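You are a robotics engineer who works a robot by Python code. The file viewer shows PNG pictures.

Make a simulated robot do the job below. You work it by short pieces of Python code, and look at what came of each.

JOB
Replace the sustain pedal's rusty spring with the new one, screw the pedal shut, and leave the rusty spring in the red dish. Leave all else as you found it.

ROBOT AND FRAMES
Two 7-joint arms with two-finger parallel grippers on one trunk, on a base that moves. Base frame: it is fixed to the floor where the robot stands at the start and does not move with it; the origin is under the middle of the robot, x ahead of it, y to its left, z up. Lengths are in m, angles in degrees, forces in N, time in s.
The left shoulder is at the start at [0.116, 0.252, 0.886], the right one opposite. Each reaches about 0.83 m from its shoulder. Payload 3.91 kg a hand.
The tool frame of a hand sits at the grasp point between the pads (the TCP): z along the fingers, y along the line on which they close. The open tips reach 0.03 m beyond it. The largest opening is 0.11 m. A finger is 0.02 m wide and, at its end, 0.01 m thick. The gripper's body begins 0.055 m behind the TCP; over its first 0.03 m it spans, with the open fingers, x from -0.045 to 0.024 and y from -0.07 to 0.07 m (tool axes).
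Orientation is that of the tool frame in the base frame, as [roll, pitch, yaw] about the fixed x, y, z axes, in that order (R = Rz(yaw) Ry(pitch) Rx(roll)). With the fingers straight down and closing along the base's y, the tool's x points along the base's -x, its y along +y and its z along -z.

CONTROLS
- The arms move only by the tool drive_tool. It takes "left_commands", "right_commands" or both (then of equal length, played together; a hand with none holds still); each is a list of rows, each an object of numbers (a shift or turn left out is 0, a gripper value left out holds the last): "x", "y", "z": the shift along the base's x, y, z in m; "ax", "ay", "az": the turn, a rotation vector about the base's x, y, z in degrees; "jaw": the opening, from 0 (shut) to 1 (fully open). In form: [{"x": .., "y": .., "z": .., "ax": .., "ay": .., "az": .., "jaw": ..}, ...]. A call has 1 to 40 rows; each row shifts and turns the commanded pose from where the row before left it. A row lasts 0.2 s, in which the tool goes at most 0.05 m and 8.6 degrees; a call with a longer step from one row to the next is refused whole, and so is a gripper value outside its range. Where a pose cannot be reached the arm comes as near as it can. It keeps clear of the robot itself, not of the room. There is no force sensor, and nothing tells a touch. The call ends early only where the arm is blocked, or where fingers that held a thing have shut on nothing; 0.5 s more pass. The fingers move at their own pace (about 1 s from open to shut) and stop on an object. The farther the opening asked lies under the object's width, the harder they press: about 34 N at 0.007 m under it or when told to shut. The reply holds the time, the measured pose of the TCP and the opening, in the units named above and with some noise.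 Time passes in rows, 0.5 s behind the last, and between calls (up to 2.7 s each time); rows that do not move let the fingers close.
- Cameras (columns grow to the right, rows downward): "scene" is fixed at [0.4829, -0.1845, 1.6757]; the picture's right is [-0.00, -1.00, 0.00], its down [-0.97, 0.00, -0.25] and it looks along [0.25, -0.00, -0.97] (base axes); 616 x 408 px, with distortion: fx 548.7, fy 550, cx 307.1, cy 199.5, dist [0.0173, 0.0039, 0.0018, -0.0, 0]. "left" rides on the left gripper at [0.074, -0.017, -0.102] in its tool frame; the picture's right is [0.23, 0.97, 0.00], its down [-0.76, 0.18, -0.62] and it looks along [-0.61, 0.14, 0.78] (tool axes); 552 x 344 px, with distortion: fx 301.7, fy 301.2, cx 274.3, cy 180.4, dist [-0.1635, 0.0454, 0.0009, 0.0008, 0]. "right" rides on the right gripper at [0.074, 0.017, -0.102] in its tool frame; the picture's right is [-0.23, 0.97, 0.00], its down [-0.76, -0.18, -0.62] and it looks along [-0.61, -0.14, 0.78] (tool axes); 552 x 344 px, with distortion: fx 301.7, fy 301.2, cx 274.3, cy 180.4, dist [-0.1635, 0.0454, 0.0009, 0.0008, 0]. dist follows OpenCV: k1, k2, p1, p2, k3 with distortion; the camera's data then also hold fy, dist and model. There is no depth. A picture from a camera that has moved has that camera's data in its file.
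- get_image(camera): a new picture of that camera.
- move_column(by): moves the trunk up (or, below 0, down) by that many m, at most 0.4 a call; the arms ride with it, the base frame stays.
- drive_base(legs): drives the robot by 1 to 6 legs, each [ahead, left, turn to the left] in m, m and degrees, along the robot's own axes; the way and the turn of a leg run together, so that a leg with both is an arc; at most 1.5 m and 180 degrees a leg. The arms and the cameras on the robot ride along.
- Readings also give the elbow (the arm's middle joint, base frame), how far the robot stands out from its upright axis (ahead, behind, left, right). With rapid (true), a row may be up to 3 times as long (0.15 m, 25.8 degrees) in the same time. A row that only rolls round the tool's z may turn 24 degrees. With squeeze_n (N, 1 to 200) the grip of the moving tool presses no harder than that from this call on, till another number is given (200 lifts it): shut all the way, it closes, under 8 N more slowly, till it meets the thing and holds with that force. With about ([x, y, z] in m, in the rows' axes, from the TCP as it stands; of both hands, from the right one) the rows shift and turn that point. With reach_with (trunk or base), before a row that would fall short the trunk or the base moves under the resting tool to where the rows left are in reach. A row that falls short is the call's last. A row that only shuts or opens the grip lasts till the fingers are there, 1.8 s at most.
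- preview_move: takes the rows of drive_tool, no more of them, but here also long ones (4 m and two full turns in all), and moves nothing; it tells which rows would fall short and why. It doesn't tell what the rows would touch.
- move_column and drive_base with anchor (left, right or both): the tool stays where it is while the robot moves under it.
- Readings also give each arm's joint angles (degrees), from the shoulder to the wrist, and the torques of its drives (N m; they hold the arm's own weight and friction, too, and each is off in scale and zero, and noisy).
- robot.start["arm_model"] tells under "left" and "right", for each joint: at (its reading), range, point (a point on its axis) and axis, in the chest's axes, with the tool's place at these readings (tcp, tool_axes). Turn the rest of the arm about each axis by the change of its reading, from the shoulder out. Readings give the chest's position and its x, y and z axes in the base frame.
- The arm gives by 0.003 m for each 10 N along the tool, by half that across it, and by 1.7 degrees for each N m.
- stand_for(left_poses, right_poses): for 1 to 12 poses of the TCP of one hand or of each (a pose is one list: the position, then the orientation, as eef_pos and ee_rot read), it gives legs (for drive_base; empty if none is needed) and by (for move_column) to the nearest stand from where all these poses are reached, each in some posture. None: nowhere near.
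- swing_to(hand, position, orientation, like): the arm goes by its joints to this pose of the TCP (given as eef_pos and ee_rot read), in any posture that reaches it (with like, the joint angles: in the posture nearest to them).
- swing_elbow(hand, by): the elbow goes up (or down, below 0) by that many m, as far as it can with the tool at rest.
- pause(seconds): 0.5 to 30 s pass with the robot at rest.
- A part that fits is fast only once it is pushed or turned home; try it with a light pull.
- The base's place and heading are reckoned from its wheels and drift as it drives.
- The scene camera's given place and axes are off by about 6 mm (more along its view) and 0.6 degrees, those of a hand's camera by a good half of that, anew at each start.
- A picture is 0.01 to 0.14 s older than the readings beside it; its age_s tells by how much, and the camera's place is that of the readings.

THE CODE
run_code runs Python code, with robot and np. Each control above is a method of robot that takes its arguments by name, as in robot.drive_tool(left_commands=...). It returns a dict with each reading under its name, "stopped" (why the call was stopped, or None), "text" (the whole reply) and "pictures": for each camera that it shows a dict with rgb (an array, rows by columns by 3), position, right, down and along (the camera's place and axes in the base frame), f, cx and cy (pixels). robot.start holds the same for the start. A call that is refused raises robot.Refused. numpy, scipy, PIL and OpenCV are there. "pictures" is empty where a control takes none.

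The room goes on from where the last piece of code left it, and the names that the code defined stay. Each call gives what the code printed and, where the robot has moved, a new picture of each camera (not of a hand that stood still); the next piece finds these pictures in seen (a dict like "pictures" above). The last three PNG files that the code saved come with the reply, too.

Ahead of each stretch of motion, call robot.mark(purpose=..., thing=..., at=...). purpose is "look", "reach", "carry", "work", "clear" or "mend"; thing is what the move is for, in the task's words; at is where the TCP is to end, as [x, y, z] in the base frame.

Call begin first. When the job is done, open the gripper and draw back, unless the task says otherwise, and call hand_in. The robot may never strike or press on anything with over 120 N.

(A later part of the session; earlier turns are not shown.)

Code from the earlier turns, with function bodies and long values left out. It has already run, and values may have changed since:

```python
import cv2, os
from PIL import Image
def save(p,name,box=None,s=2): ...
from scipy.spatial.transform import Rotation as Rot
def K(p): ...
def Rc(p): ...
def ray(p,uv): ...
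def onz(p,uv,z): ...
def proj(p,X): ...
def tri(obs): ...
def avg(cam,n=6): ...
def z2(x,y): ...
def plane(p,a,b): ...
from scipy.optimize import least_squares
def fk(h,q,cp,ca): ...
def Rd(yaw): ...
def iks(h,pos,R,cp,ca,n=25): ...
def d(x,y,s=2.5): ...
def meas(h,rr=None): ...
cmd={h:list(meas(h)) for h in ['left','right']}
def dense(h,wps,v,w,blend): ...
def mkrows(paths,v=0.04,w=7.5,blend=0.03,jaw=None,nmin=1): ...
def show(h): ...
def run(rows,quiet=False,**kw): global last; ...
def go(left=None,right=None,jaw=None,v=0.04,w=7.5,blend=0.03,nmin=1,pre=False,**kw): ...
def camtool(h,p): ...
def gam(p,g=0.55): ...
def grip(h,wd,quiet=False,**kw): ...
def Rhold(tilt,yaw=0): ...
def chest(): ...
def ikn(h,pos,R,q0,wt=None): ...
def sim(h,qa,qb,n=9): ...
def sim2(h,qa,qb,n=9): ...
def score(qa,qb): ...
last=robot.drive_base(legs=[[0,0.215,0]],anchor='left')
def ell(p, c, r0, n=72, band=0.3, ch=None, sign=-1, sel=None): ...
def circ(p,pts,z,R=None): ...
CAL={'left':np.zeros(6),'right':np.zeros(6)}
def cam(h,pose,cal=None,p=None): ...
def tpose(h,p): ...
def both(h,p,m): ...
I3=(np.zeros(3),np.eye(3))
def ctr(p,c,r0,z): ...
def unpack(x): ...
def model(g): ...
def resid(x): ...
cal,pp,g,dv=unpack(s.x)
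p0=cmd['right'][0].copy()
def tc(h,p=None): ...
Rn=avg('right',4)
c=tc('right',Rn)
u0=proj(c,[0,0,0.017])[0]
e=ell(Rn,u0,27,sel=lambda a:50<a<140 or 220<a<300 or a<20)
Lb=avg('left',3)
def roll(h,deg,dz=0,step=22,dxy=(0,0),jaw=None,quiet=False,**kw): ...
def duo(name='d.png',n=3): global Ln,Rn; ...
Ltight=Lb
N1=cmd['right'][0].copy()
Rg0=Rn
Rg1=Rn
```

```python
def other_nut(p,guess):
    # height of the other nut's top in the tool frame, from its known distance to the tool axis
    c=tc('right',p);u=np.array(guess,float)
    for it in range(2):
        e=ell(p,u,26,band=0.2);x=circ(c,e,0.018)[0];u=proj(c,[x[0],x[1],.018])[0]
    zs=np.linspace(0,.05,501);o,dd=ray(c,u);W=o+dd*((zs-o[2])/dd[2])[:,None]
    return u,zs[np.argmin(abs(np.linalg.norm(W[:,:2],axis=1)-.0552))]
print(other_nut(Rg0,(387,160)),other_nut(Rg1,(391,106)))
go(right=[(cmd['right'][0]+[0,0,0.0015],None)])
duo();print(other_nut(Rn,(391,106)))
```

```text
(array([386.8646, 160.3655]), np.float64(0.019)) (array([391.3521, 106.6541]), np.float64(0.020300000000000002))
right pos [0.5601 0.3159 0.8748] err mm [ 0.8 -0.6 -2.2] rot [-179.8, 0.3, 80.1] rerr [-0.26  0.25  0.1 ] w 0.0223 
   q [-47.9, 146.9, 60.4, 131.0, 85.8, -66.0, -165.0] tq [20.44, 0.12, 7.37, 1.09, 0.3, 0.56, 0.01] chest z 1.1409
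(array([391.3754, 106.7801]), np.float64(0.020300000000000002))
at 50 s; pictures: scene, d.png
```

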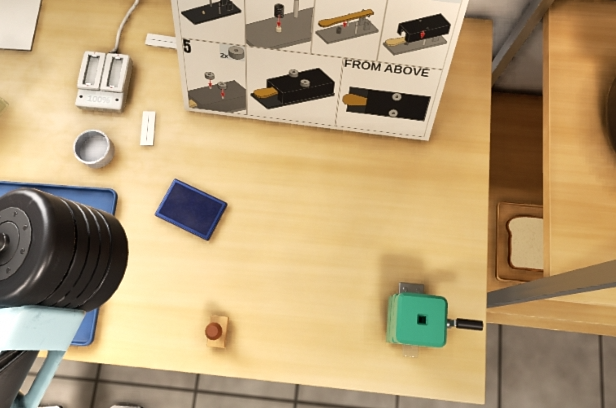

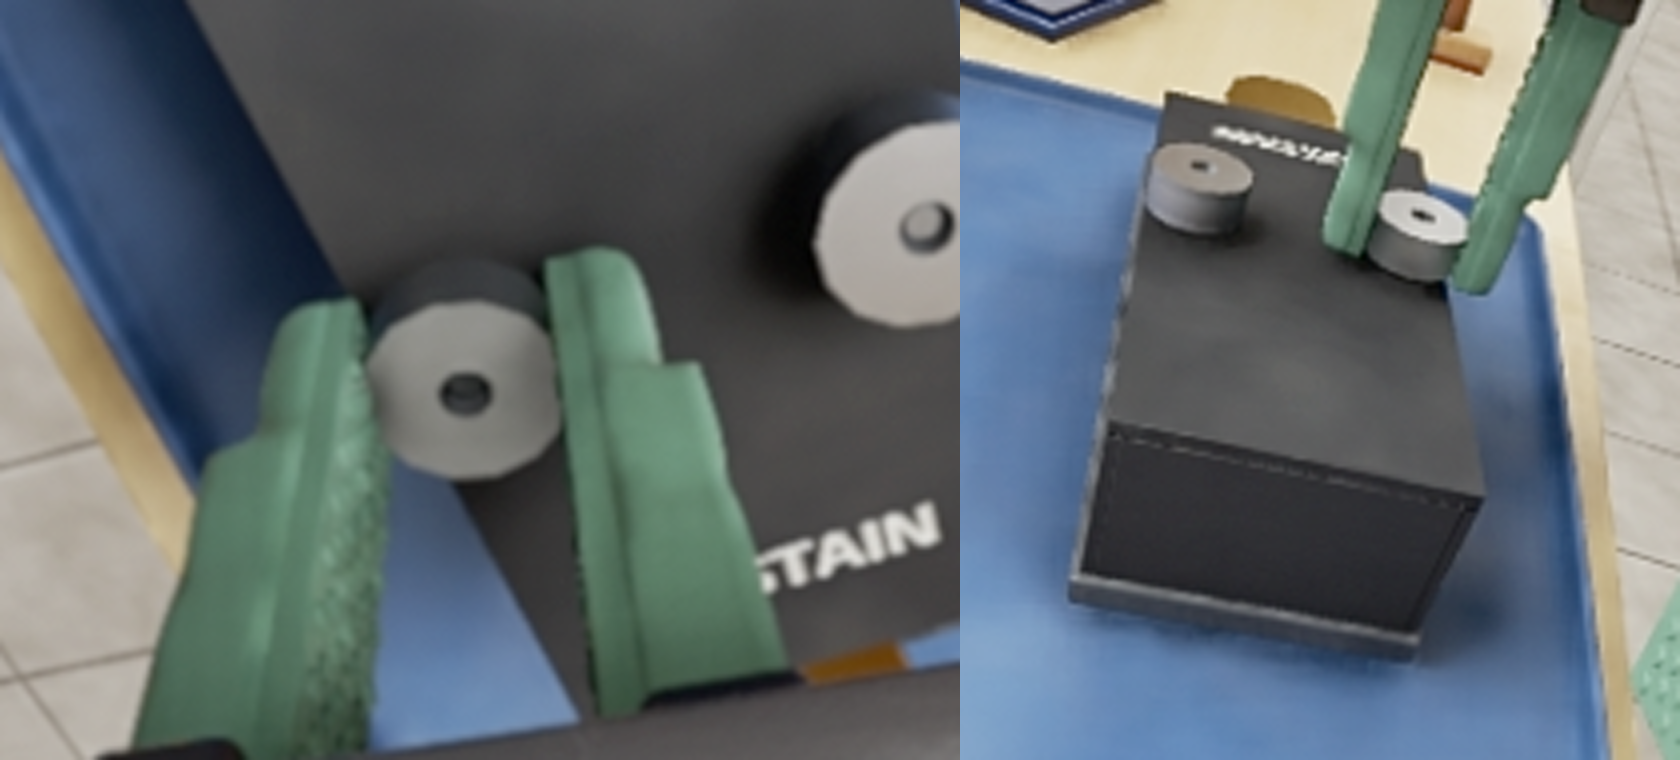

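```python
def stroke(h,deg,dz_back,dz,back=None,n=14,**kw):
    back=-deg if back is None else back
    nb=int(np.ceil(abs(back)/23.6));n=max(int(np.ceil(abs(deg)/23.6)),1) if n==14 else n
    rows=[dict(jaw=0.034/0.11)]+[dict(az=back/nb,z=dz_back/nb) for i in range(nb)]+[{}]+[dict(jaw=0.)]+[dict(az=deg/n,z=dz/n) for i in range(n)]
    rows=[r_ if r_ else dict(x=0.) for r_ in rows]
    return run({h:rows},**kw)
stroke('right',330,-0.002,0.0025)
duo();print(other_nut(Rn,(391,106)),cmd['right'][0]-N1,last['time'])
```

```text
right pos [0.5584 0.3163 0.875 ] err mm [-0.9 -0.2 -2.5] rot [-179.9, 0.2, 80.0] rerr [-0.18  0.13 -0.  ] w 0.0235 
   q [-47.5, 147.2, 59.5, 131.1, 85.7, -65.2, -164.7] tq [20.83, -0.15, 6.9, 0.51, 0.21, -0.19, -0.17] chest z 1.1437
(array([390.5876, 106.3267]), np.float64(0.0217)) [0.     0.     0.0035] 57.5
at 58 s; pictures: scene, d.png
```

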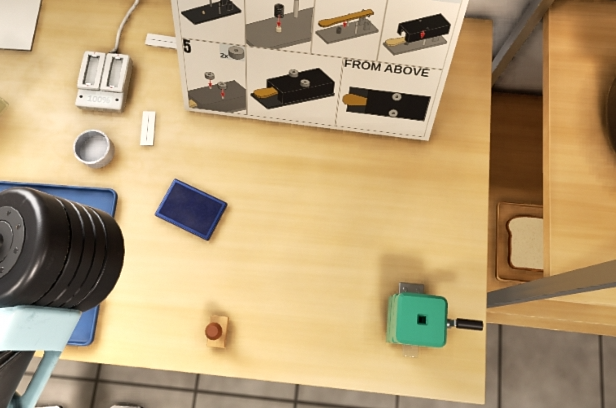

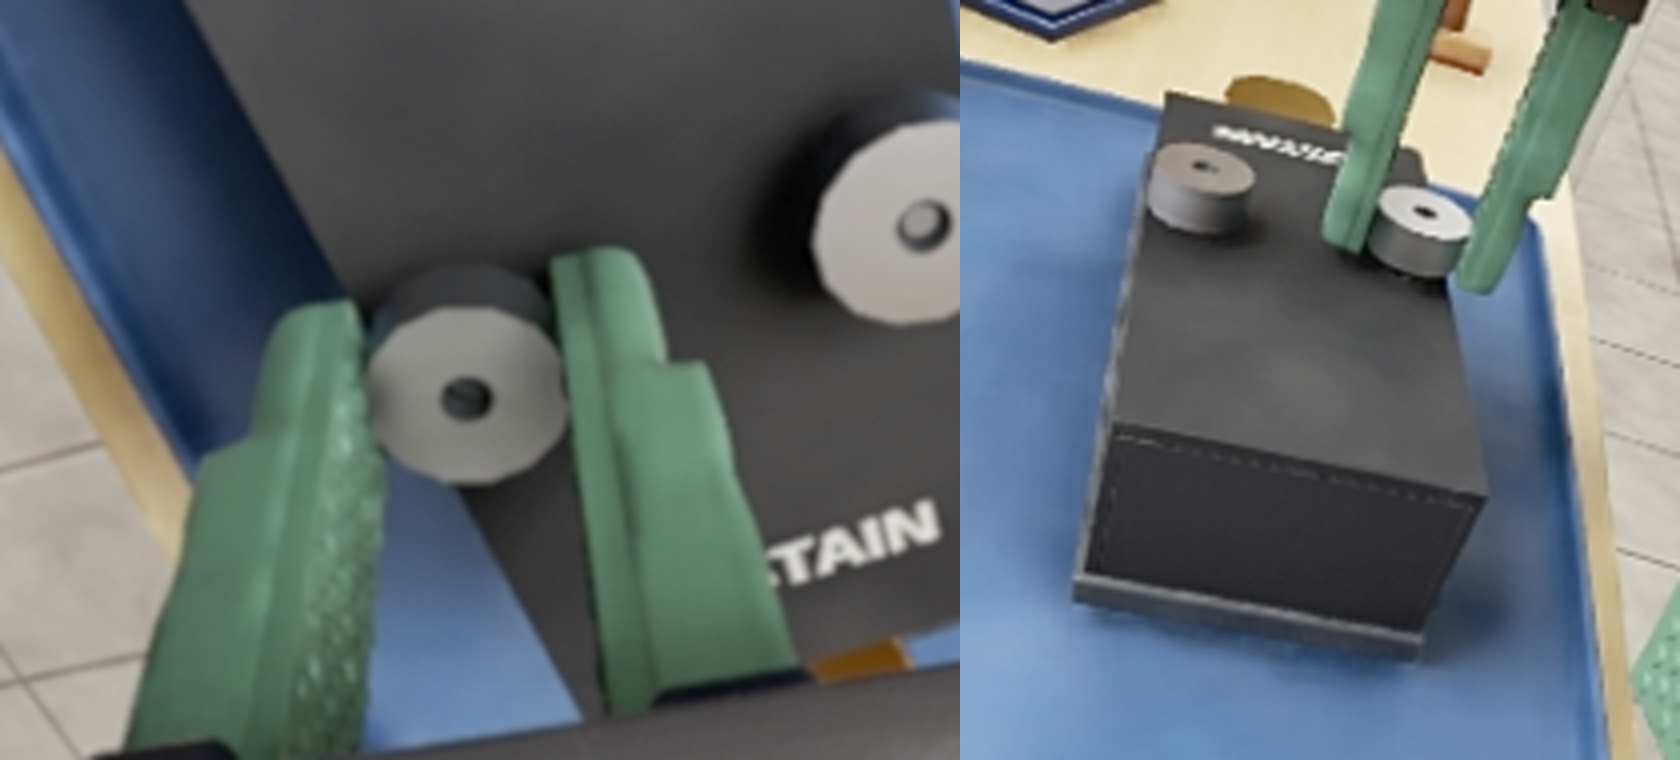

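```python
LP=both('left',Lb,meas('left'))
def lc(p): return cam('left',LP,None,p)
def darkc(p,u,r=4):
    g=p['rgb'].astype(float).mean(2)
    for it in range(3):
        x0,y0=int(round(u[0])),int(round(u[1]));sub=g[y0-3:y0+4,x0-r-1:x0+r+2];bg=np.percentile(sub,75);w=np.clip(bg-sub-6,0,None)
        yy,xx=np.mgrid[y0-3:y0+4,x0-r-1:x0+r+2];u=np.array([(w*xx).sum(),(w*yy).sum()])/w.sum()
    return u
def ony(c,uv,y):
    o,dd=ray(c,uv);return o+dd*(y-o[1])/dd[1]
def nutz(p,un,uf):
    a,b=darkc(p,un),darkc(p,uf);A,B=ony(lc(p),a,.3179),ony(lc(p),b,.3185);print('near',a,A,'far',b,B,'dz mm',round((A[2]-B[2])*1000,2));return a,b
nutz(Ltight,(324.7,54),(269.8,41.3));un,uf=nutz(Ln,(326,52.4),(270.4,41))
stroke('right',330,-0.0017,0.0018)
duo();un,uf=nutz(Ln,un,uf);print(other_nut(Rn,(391,106)),cmd['right'][0]-N1,last['time'])
```

```text
near [324.5022  54.0111] [0.5604 0.3179 0.8561] far [269.9155  41.244 ] [0.6157 0.3185 0.856 ] dz mm 0.16
near [325.7118  52.406 ] [0.5598 0.3179 0.8581] far [270.2061  41.1068] [0.6154 0.3185 0.8562] dz mm 1.91
right pos [0.5589 0.3156 0.8774] err mm [-0.4 -0.9 -0.2] rot [-180.0, 0.1, 79.9] rerr [-0.1   0.02 -0.1 ] w 0.0232 
   q [-47.7, 146.8, 59.9, 131.2, 85.6, -65.6, -164.7] tq [18.16, 0.84, 5.51, 0.35, 0.18, -0.09, -0.02] chest z 1.1431
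near [325.7211  51.8293] [0.56   0.3179 0.8587] far [269.3831  41.0067] [0.6162 0.3185 0.8561] dz mm 2.59
(array([389.3323, 102.8386]), np.float64(0.0227)) [0.     0.     0.0036] 64.8
at 65 s; pictures: scene, d.png
```

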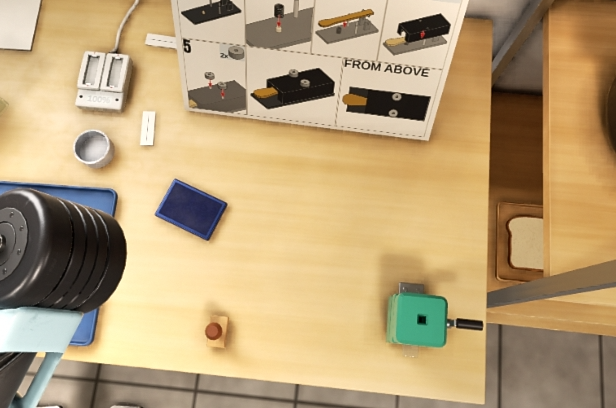

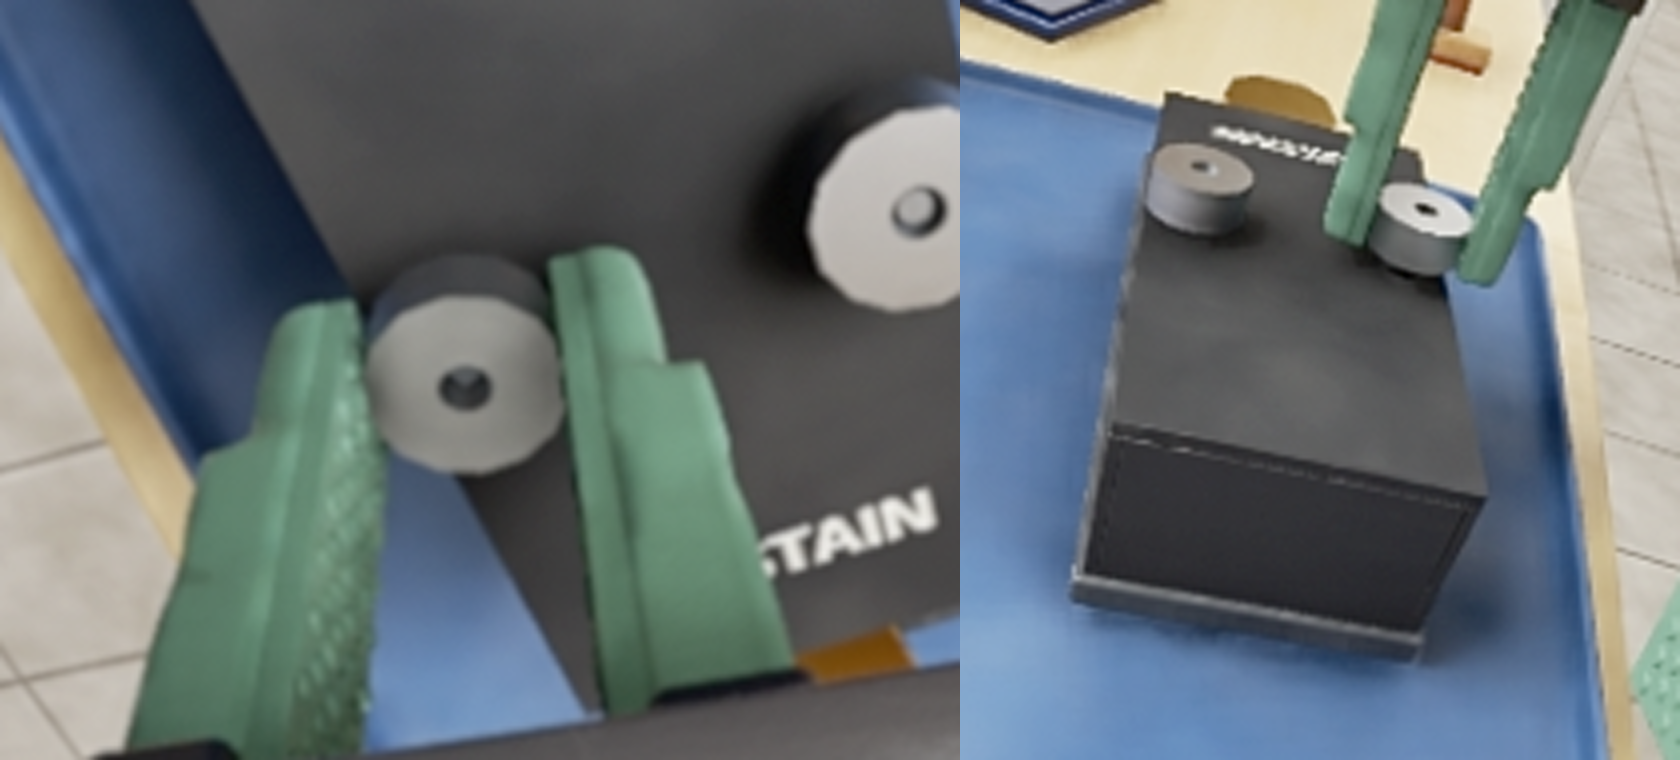

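```python
go(right=[(cmd['right'][0]+[0,0,0.0015],None)])
duo();un,uf=nutz(Ln,un,uf);print(other_nut(Rn,(391,106)),cmd['right'][0]-N1,last['time'])
```

```text
right pos [0.5589 0.3156 0.8774] err mm [-0.4 -0.9 -1.7] rot [-179.9, 0.1, 79.9] rerr [-0.08  0.12 -0.1 ] w 0.0232 
   q [-47.7, 146.8, 59.9, 131.2, 85.7, -65.5, -164.7] tq [20.2, -0.58, 6.0, 0.92, 0.32, -0.15, -0.08] chest z 1.1431
near [325.7679  51.7638] [0.56   0.3179 0.8588] far [269.8844  41.0804] [0.6157 0.3185 0.8561] dz mm 2.63
(array([389.3174, 102.7669]), np.float64(0.0227)) [0.     0.     0.0051] 65.1
at 65 s; pictures: scene, d.png
```

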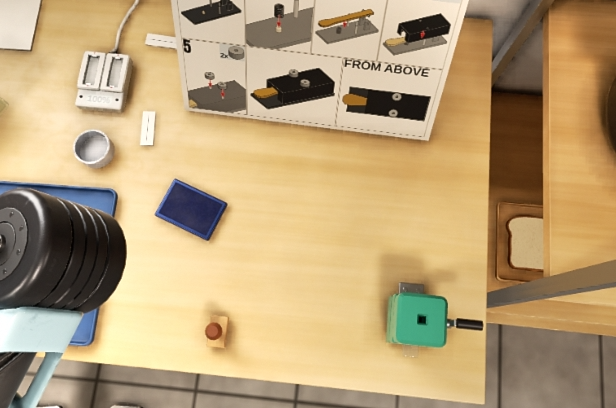

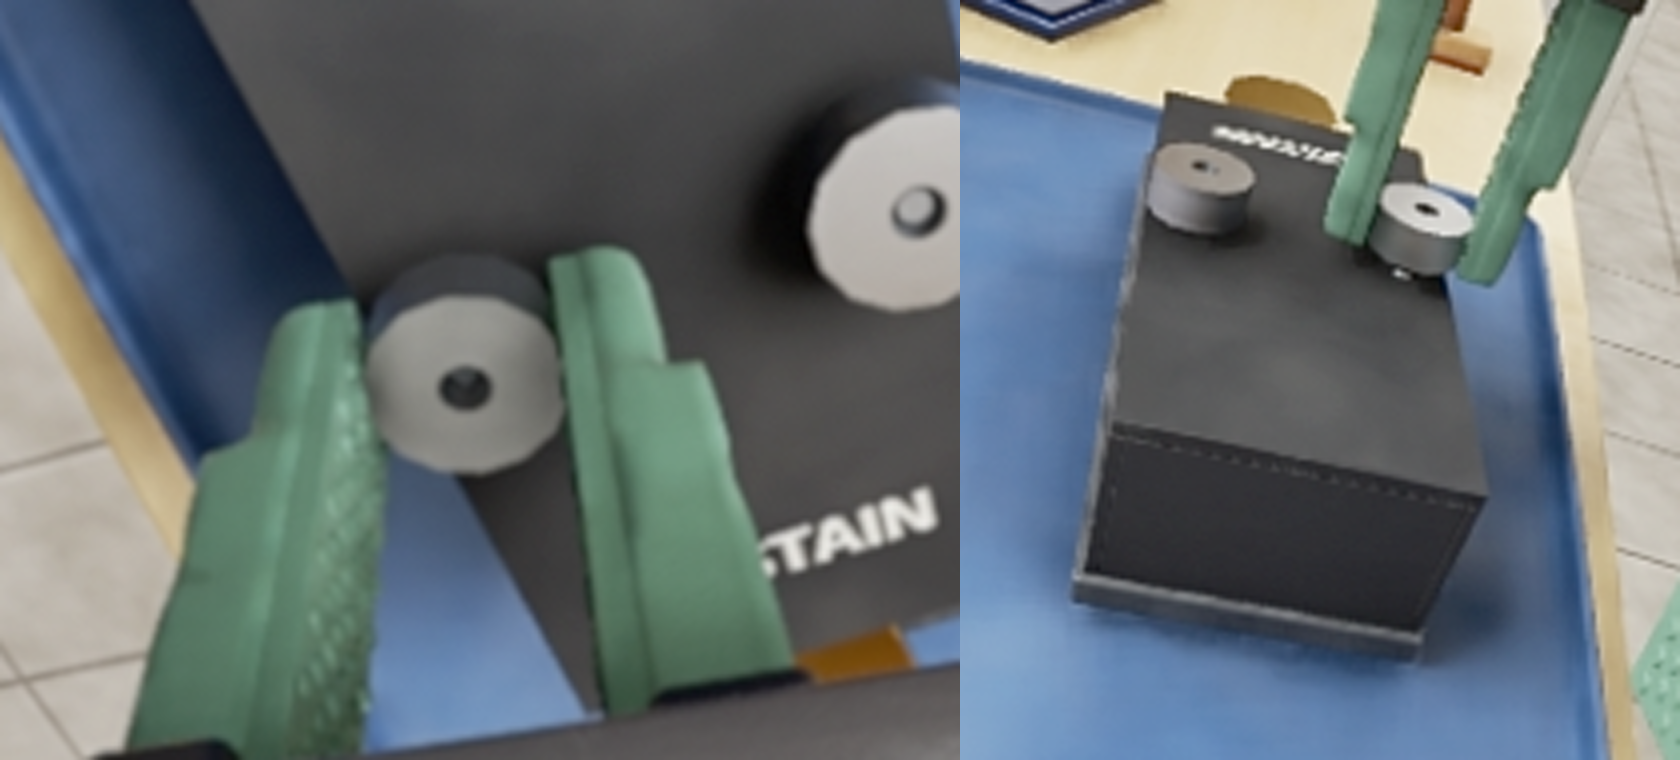

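```python
stroke('right',330,-0.0033,0.0018)
duo();un,uf=nutz(Ln,un,uf);print(other_nut(Rn,(391,106)),cmd['right'][0]-N1,last['time'])
```

```text
right pos [0.5592 0.3147 0.8764] err mm [-0.1 -1.8 -1.2] rot [-180.0, 0.1, 79.9] rerr [-0.1   0.02 -0.1 ] w 0.0224 
   q [-47.6, 146.8, 59.8, 131.2, 85.6, -65.5, -164.8] tq [18.67, 0.44, 5.31, 0.37, 0.26, -0.19, -0.11] chest z 1.1427
near [325.6798  51.6348] [0.5601 0.3179 0.8589] far [269.7492  41.2292] [0.6158 0.3185 0.856 ] dz mm 2.92
(array([389.754 , 103.6225]), np.float64(0.0222)) [0.     0.     0.0036] 72.5
at 72 s; pictures: scene, d.png
```

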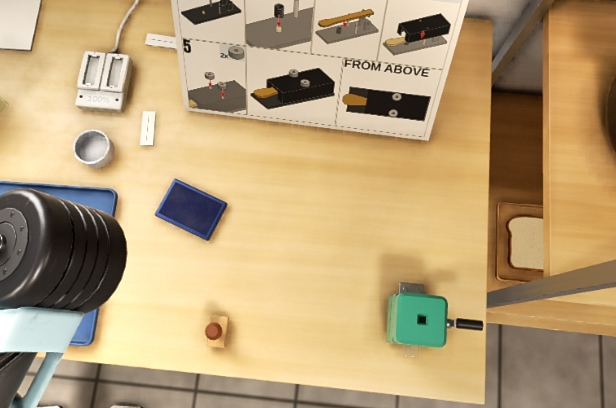

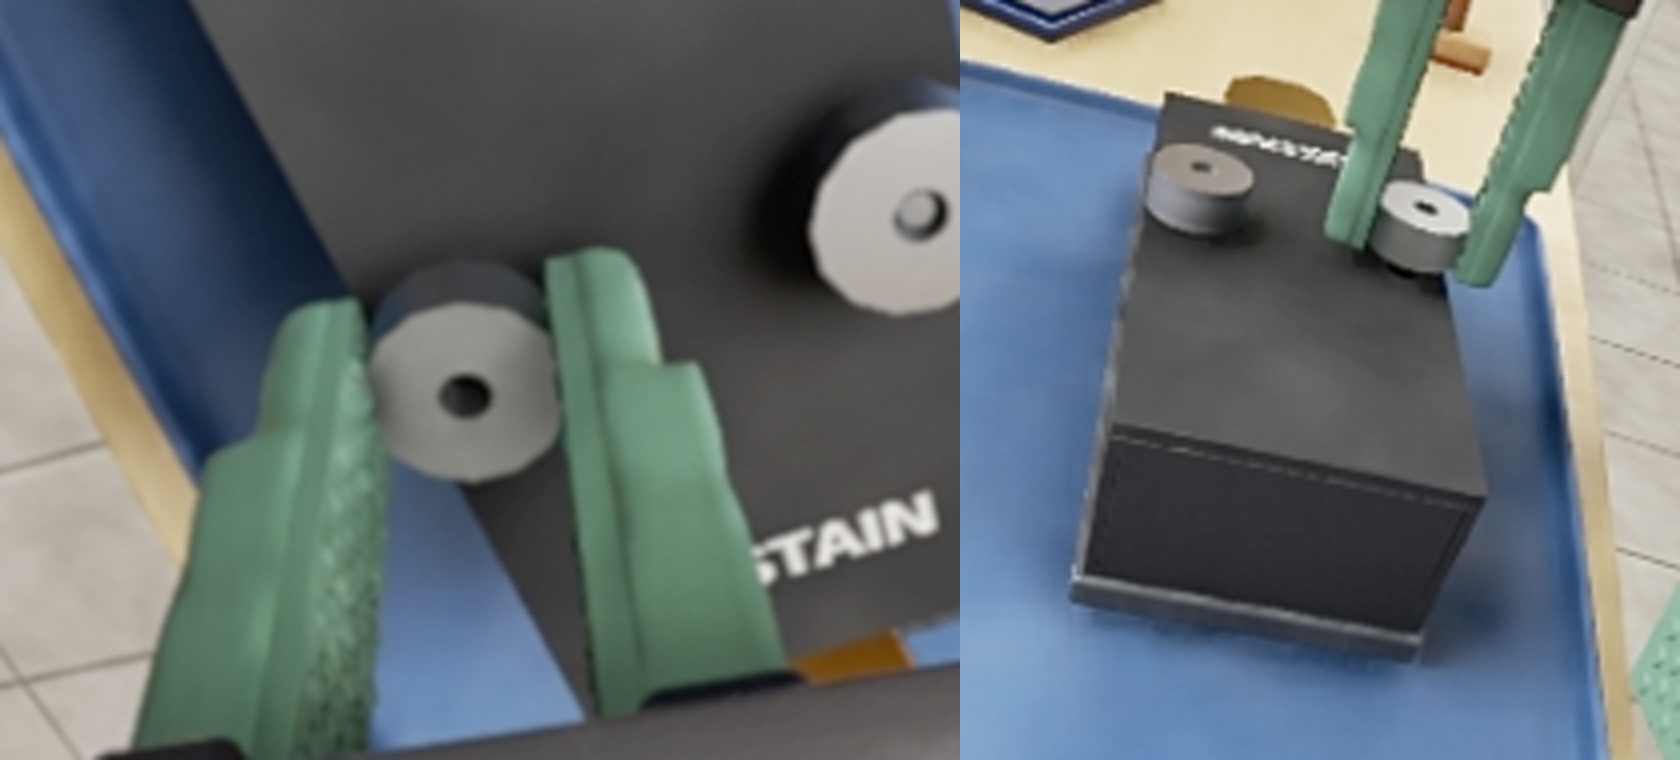

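```python
Ln=avg('left',8)
def crop(p,box,s,g=.7): return cv2.resize(gam(p,g)[box[1]:box[3],box[0]:box[2]],None,fx=s,fy=s,interpolation=cv2.INTER_CUBIC)
Image.fromarray(np.vstack([crop(Ltight,(245,25,355,80),11),crop(Ln,(245,25,355,80),11)])).save('d.png')
def shift(pa,pb,box,init=(0,0)):
    from scipy.ndimage import map_coordinates,gaussian_filter
    A=gaussian_filter(pa['rgb'].astype(float).mean(2),.6);B=gaussian_filter(pb['rgb'].astype(float).mean(2),.6)
    yy,xx=np.mgrid[box[1]:box[3],box[0]:box[2]];a=A[yy,xx].ravel()
    f=lambda x:map_coordinates(B,[yy.ravel()+x[1],xx.ravel()+x[0]],order=3)*x[2]+x[3]-a
    return least_squares(f,[init[0]+.01,init[1]+.01,1,0],loss='soft_l1',f_scale=8).x[:2]
print('near',shift(Ltight,Ln,(318,51,332,64),(1,-2)),'far',shift(Ltight,Ln,(256,34,284,60)),'text',shift(Ltight,Ln,(270,28,292,40)),'rear',shift(Ltight,Ln,(235,100,345,165)),'bg',shift(Ltight,Ln,(120,0,215,35)))
```

```text
near [ 1.4079 -2.808 ] far [0.4438 0.1499] text [0.1168 0.0664] rear [0.7507 0.1792] bg [-0.0513  0.0795]
at 72 s; pictures: d.png
```

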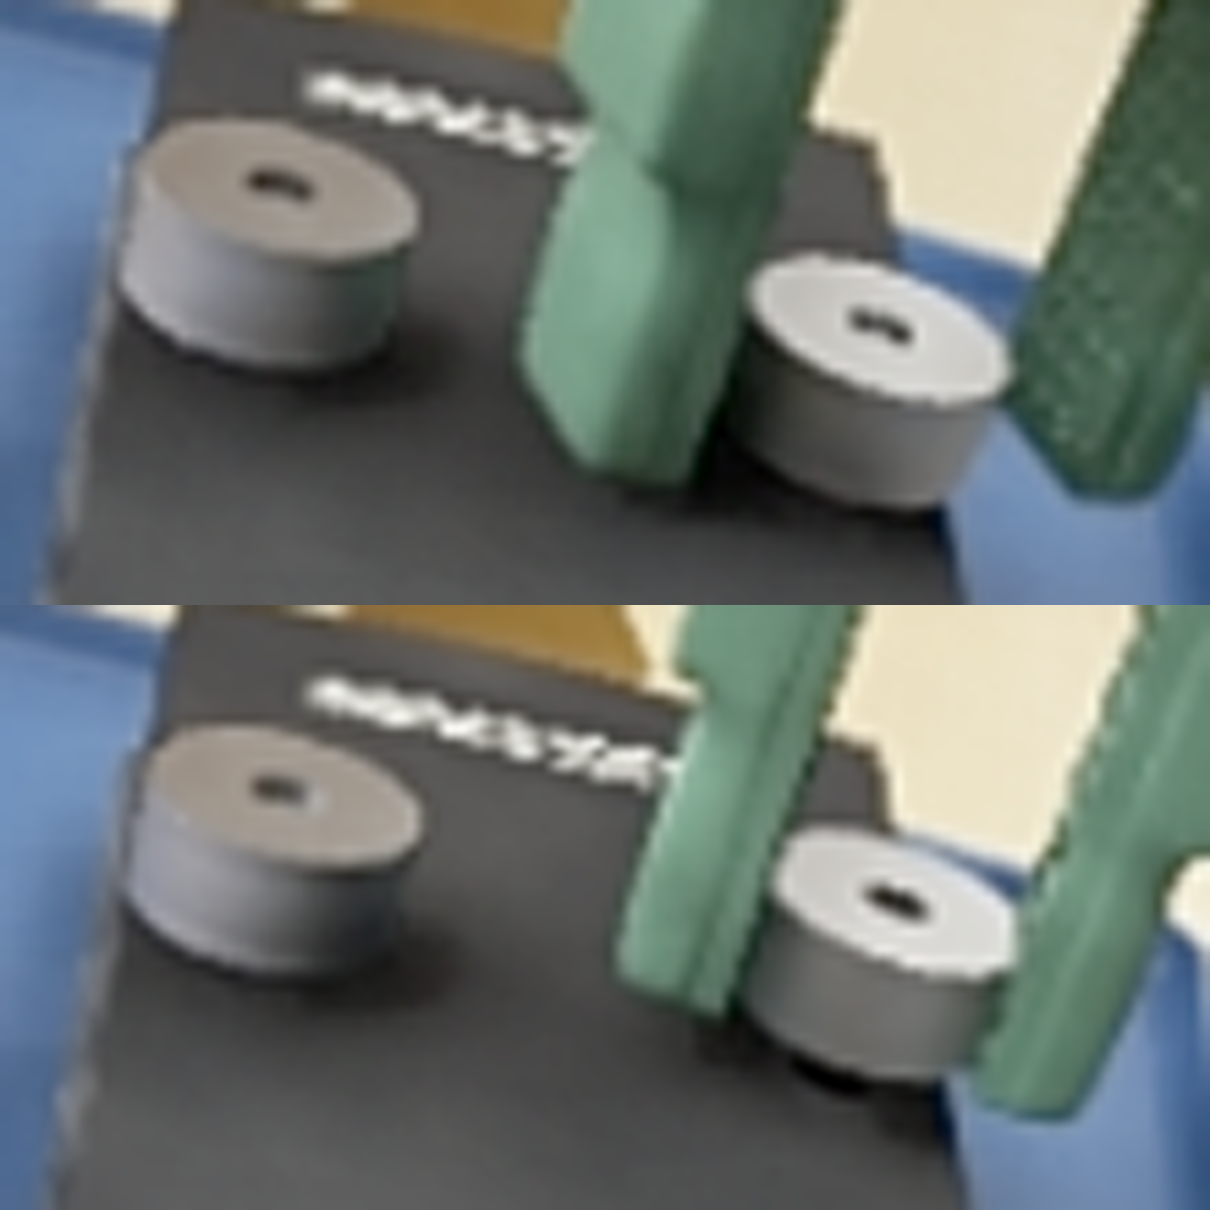

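```python
def stroke(h,deg,dz_back,dz,pull=0,back=None,dxy=(0,0),**kw):
    back=-deg if back is None else back
    nb=int(np.ceil(abs(back)/23.6));n=int(np.ceil(abs(deg)/23.6))
    rows=[dict(jaw=0.034/0.11)]+[dict(az=back/nb,z=dz_back/nb,x=dxy[0]/nb,y=dxy[1]/nb) for i in range(nb)]+[dict(x=0.)]+[dict(jaw=0.)]+[dict(az=deg/n,z=dz/n+(pull/3 if i>=n-3 else 0)) for i in range(n)]
    return run({h:rows},**kw)
NX={'near':np.array([.5598,.3179,.8560]),'far':np.array([.6150,.3185,.8560])}
TPL={'near':(Ltight,(318,51,332,64)),'far':(Ltight,(263,38,277,51))}
def rise(p,which,guess):
    X=NX[which];u0=proj(lc(p),X)[0];s=shift(TPL[which][0],p,TPL[which][1],proj(lc(p),X+[0,0,guess])[0]-u0)
    return ony(lc(p),u0+s,X[1])-X
hgt=rise(Ln,'near',.003)[2];print(hgt);turn=1320;HIST=[(turn,hgt)]
for k in range(3):
    stroke('right',330,N1[2]+hgt-0.0005-cmd['right'][0][2],0.0009,pull=0.0015,quiet=True);turn+=330
    duo(n=4);x=rise(Ln,'near',hgt+.001);dh=x[2]-hgt;hgt=x[2];HIST.append((turn,hgt))
    print(turn,x*1000,round(dh*1000,2),(meas('right')[0]-cmd['right'][0])*1000,last['right_gripper_width'],last['right_joint torques'])
    if not .0005<dh<.0014: break
```

```text
0.0032362926505814515
1650 [-0.0702  0.      6.5951] 3.36 [-0.2752 -0.1799  0.1637] 0.0239 [18.33, 0.77, 6.02, 0.42, 0.25, -0.04, -0.08]
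at 80 s; pictures: scene, d.png
```

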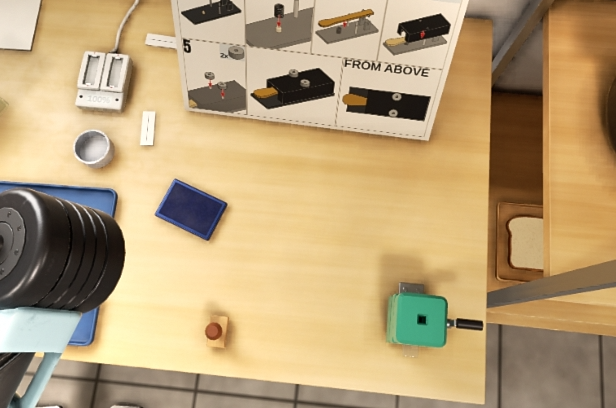

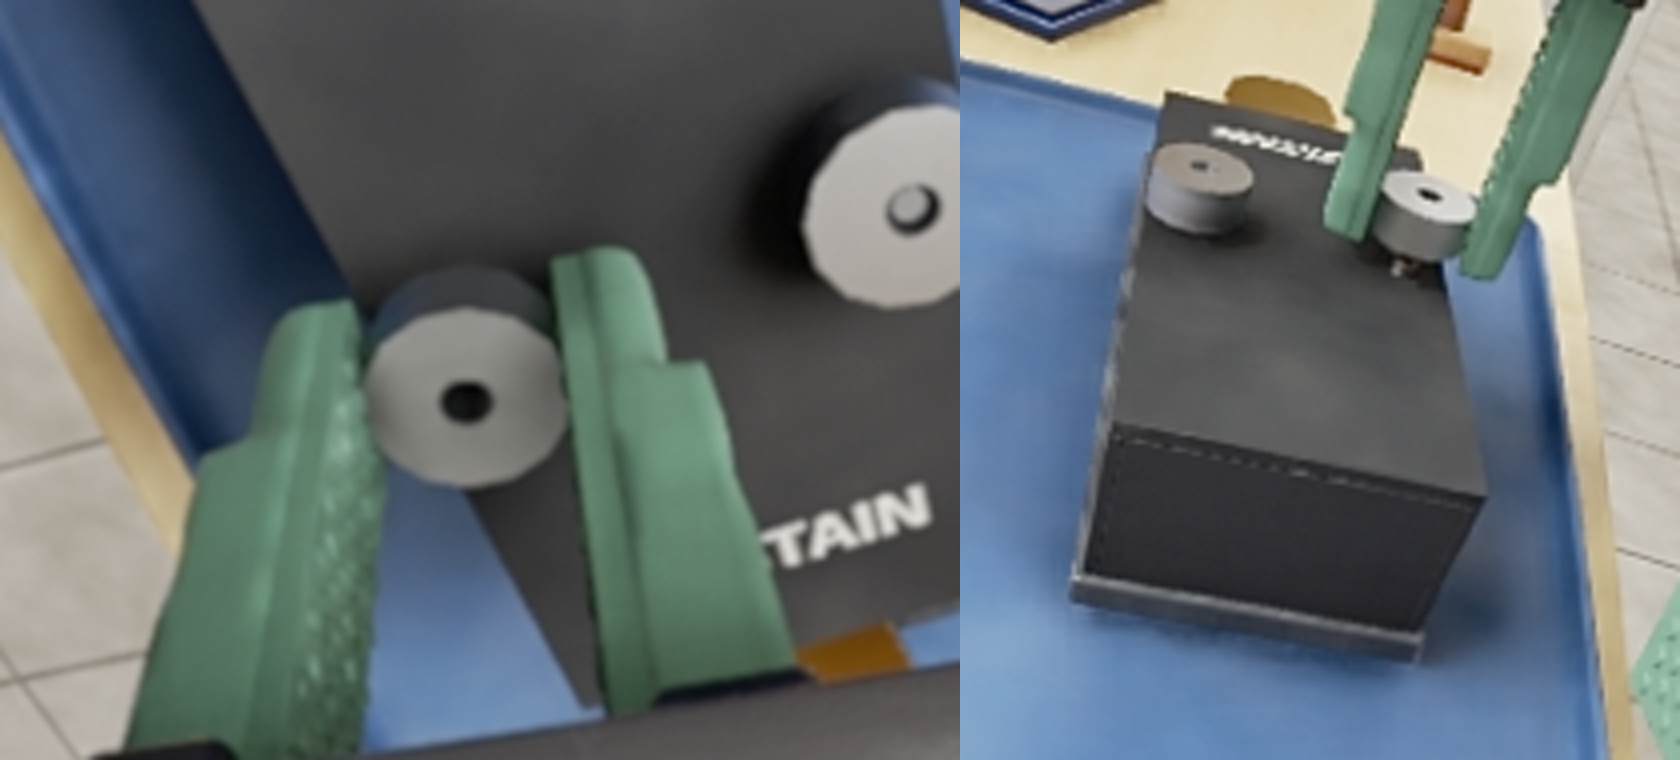

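```python
NUT1=dict(cmd=cmd['right'][0].copy(),meas=meas('right'),hgt=hgt,img=Rn,limg=Ln)
robot.mark(purpose='carry',thing='near thumb nut',at=[0.675,0.2,0.815])
go(right=[(cmd['right'][0]+[0,0,0.018],None)],v=0.007)
duo(n=4);Lup1=Ln;Rup1=Rn
print(rise(Ln,'near',hgt+.018))
print(ony(lc(Ln),(220+103/6-.42,898/6-.42),.405),ony(lc(Ln),(220+106/6-.42,858/6-.42),.405),ony(lc(Ln),(220+627/6-.42,989/6-.42),.405))
Image.fromarray(crop(Ln,(245,15,355,85),11)).save('l.png')
```

```text
right pos [0.5595 0.3164 0.8968] err mm [ 0.2 -0.1 -0.3] rot [179.9, 0.1, 79.9] rerr [-0.12 -0.08 -0.1 ] w 0.0239 
   q [-45.1, 146.5, 61.0, 131.9, 88.9, -66.3, -165.5] tq [18.69, -0.1, 5.45, -0.02, 0.32, -0.1, -0.08] chest z 1.1432
[-0.0005  0.      0.0241]
[0.6273 0.405  0.7888] [0.628  0.405  0.7972] [0.5441 0.405  0.7907]
at 81 s; pictures: scene, right, d.png, l.png
```

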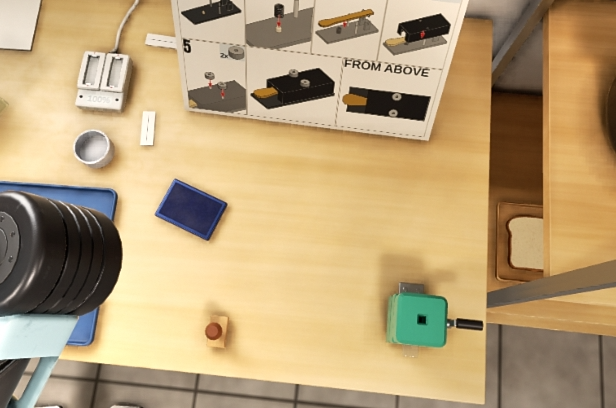

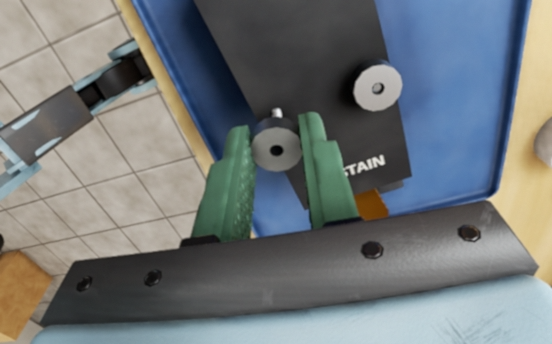

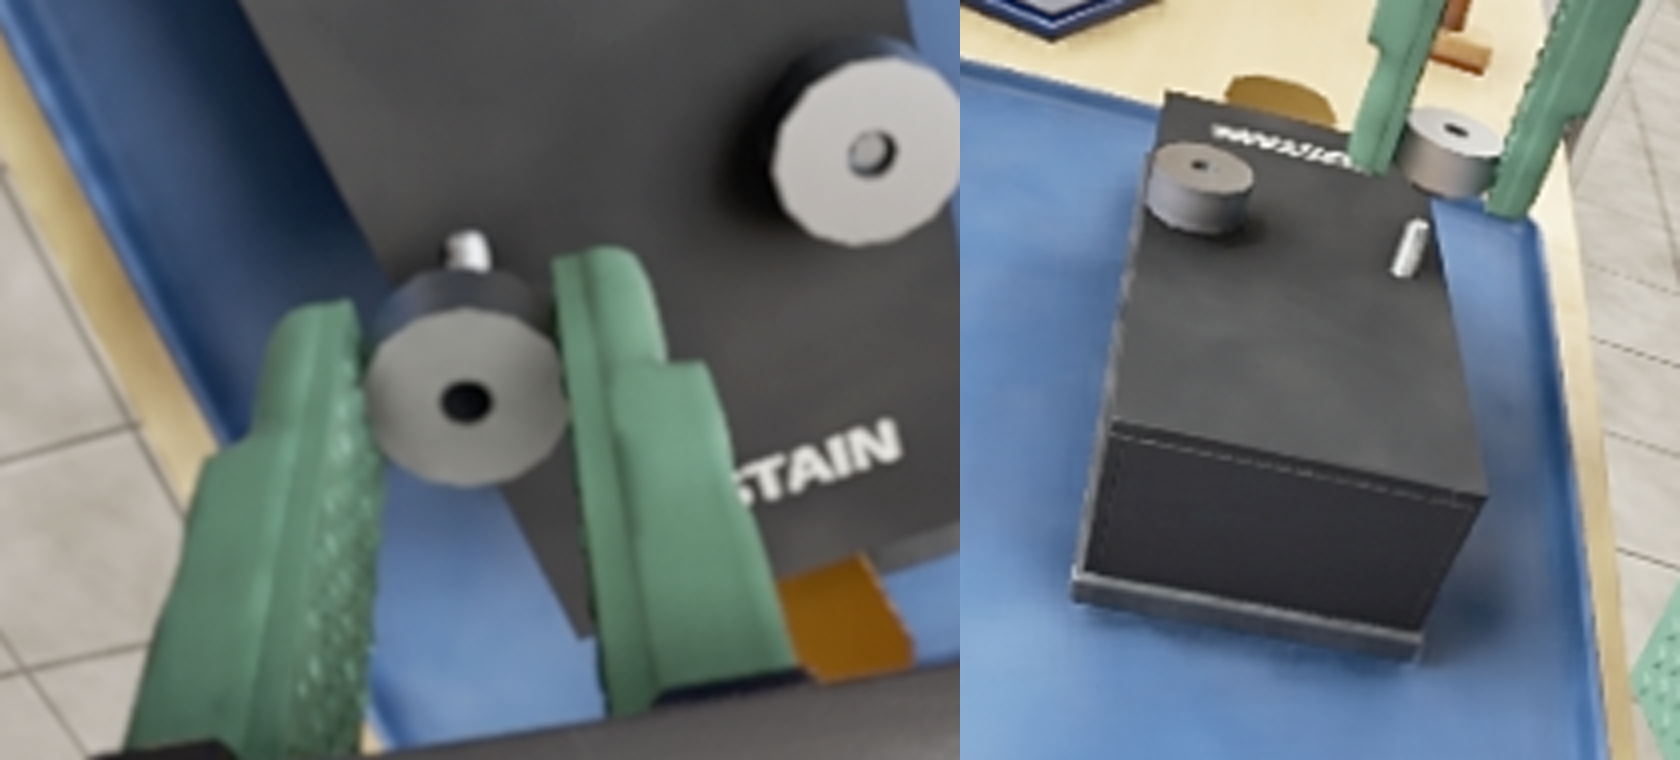

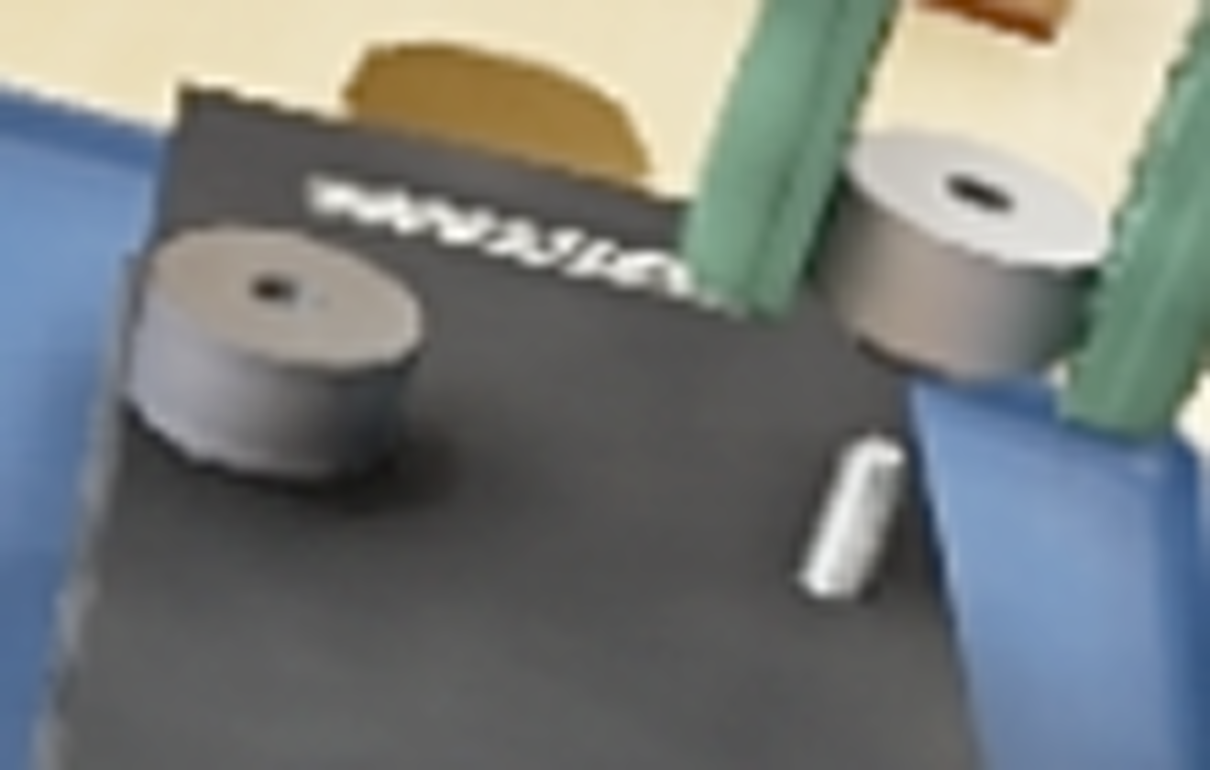

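```python
PK1=np.array([0.675,0.195,0.8205])
def yawof(h): return Rot.from_matrix(cmd[h][1]).as_euler('xyz',degrees=True)[2]
kw=dict(right=[([0.58,0.26,0.905],Rd(380)),(PK1+[0,0,0.075],Rd(305)),(PK1+[0,0,0.008],Rd(270)),(PK1,None,0.005)],w=8.4,blend=0.025)
go(pre=True,**kw);go(**kw)
duo();save(gam(Ln,.7),'l.png',(120,0,360,150),s=5)
```

```text
25 rows: every row is in reach
right pos [0.6759 0.1929 0.8209] err mm [ 0.9 -2.1  0.4] rot [-179.7, 0.0, -89.8] rerr [ 0.  -0.3  0.2] w 0.0239 
   q [-51.7, 134.7, 52.9, 108.3, 88.3, -60.1, -29.6] tq [19.56, 1.09, 6.11, 0.23, 0.29, -0.19, -0.13] chest z 1.1433
at 87 s; pictures: scene, right, d.png, l.png
```

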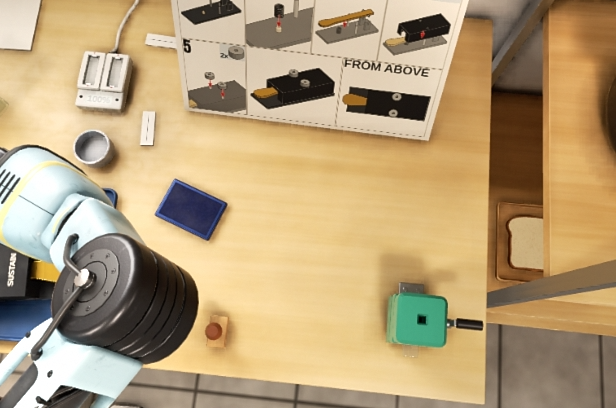

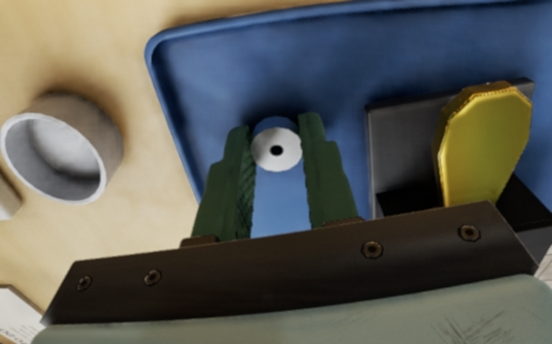

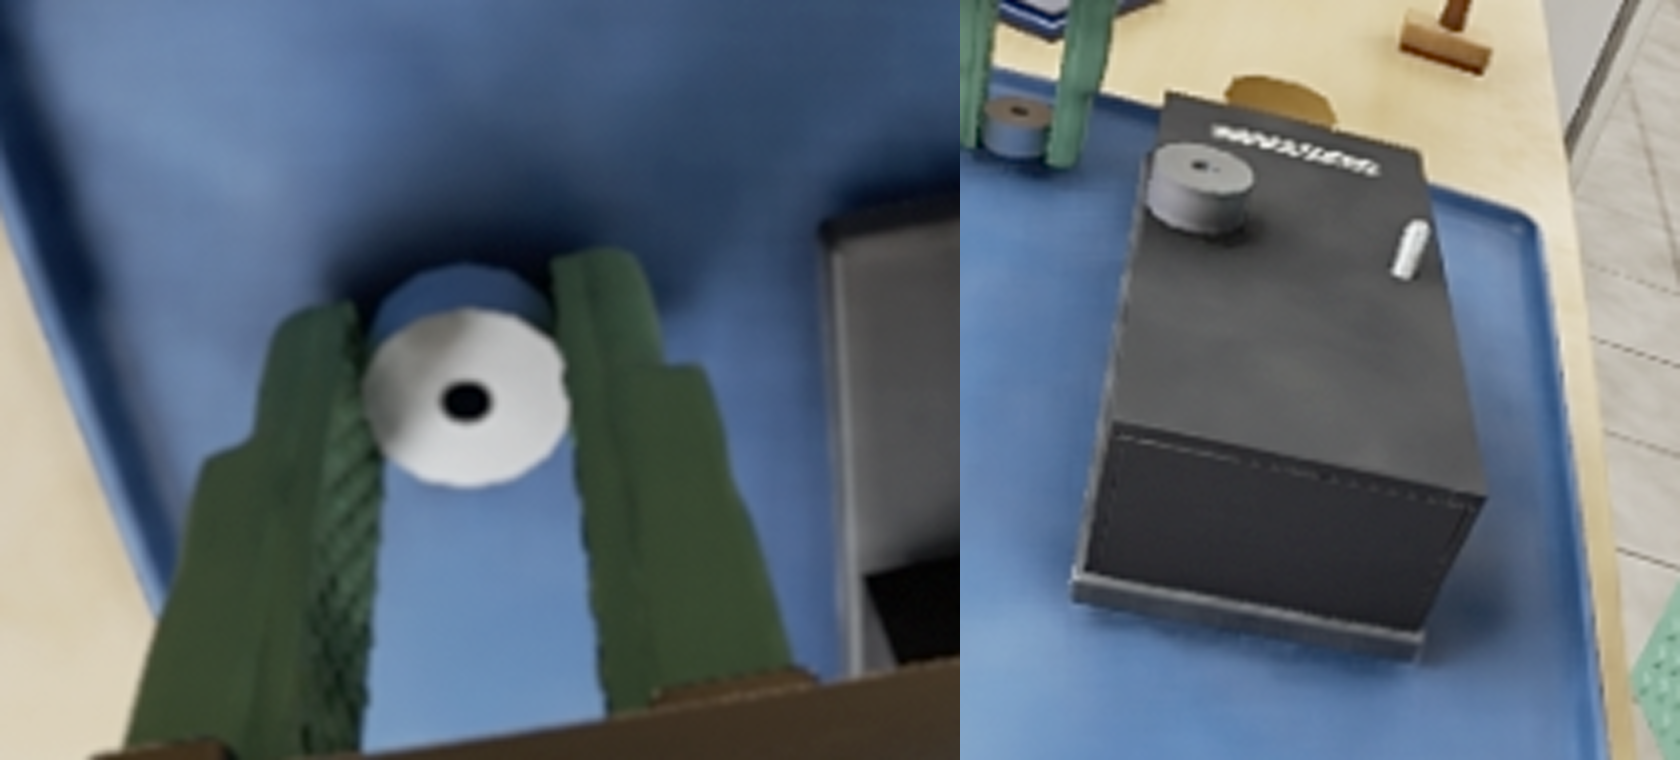

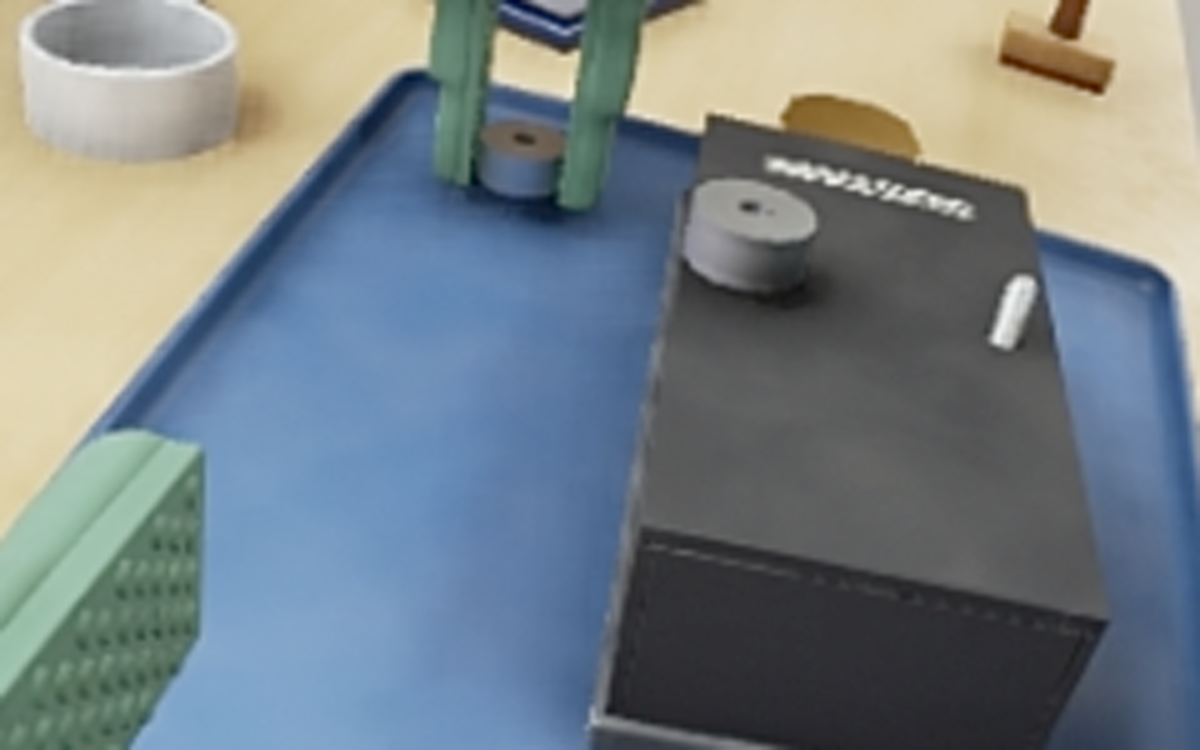

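```python
Lp=Ln;Rp=Rn
run({'right':[dict(z=-0.001),dict(jaw=0.038/0.11)]})
PK1=cmd['right'][0].copy()
duo('d0.png');Rpk1=Rn;print('drop px',shift(Lp,Ln,(218,24,231,40)),shift(Rp,Rn,(262,135,292,168)))
robot.mark(purpose='reach',thing='far thumb nut',at=[0.615,0.3185,0.873])
N2=N1+[0.0548,0.0007,0]
kw=dict(right=[(PK1+[0,0,0.03],Rd(260)),(PK1+[-0.005,0.01,0.085],Rd(225)),(N2+[0,0,0.03],Rd(125)),(N2+[0,0,0.018],Rd(102))],w=8.4,blend=0.025)
go(pre=True,**kw);go(**kw)
duo()
c=tc('right',Rn);e=ell(Rn,proj(c,[0,0,0.036])[0],23)
for z in [.034,.036,.038]: print(z,circ(c,e,z))
```

```text
right pos [0.6746 0.1944 0.8192] err mm [-0.4 -0.6 -0.3] rot [-179.7, 0.0, -89.8] rerr [ 0.  -0.3  0.2] w 0.0377 
   q [-51.8, 134.8, 52.9, 108.5, 88.1, -59.9, -29.2] tq [20.63, 1.63, 5.89, 0.2, 0.19, -0.17, -0.08] chest z 1.1433
drop px [0.3796 2.905 ] [-0.483  -5.3423]
22 rows: every row is in reach
right pos [0.6124 0.3166 0.8928] err mm [-1.7 -0.6  0.8] rot [180.0, 0.0, 101.7] rerr [-0.  -0.  -0.3] w 0.0377 
   q [-48.0, 146.8, 63.1, 120.9, 91.7, -67.8, 162.3] tq [19.86, 0.87, 5.77, 0.04, 0.2, -0.09, 0.01] chest z 1.1446
0.034 (array([0.0012, 0.0011, 0.012 ]), np.float64(9.062919651787581e-05))
0.036 (array([0.0001, 0.0009, 0.0122]), np.float64(9.190285192588708e-05))
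0.038 (array([-0.0009,  0.0007,  0.0124]), np.float64(9.317501903228446e-05))
at 92 s; pictures: scene, right, d0.png, d.png
```

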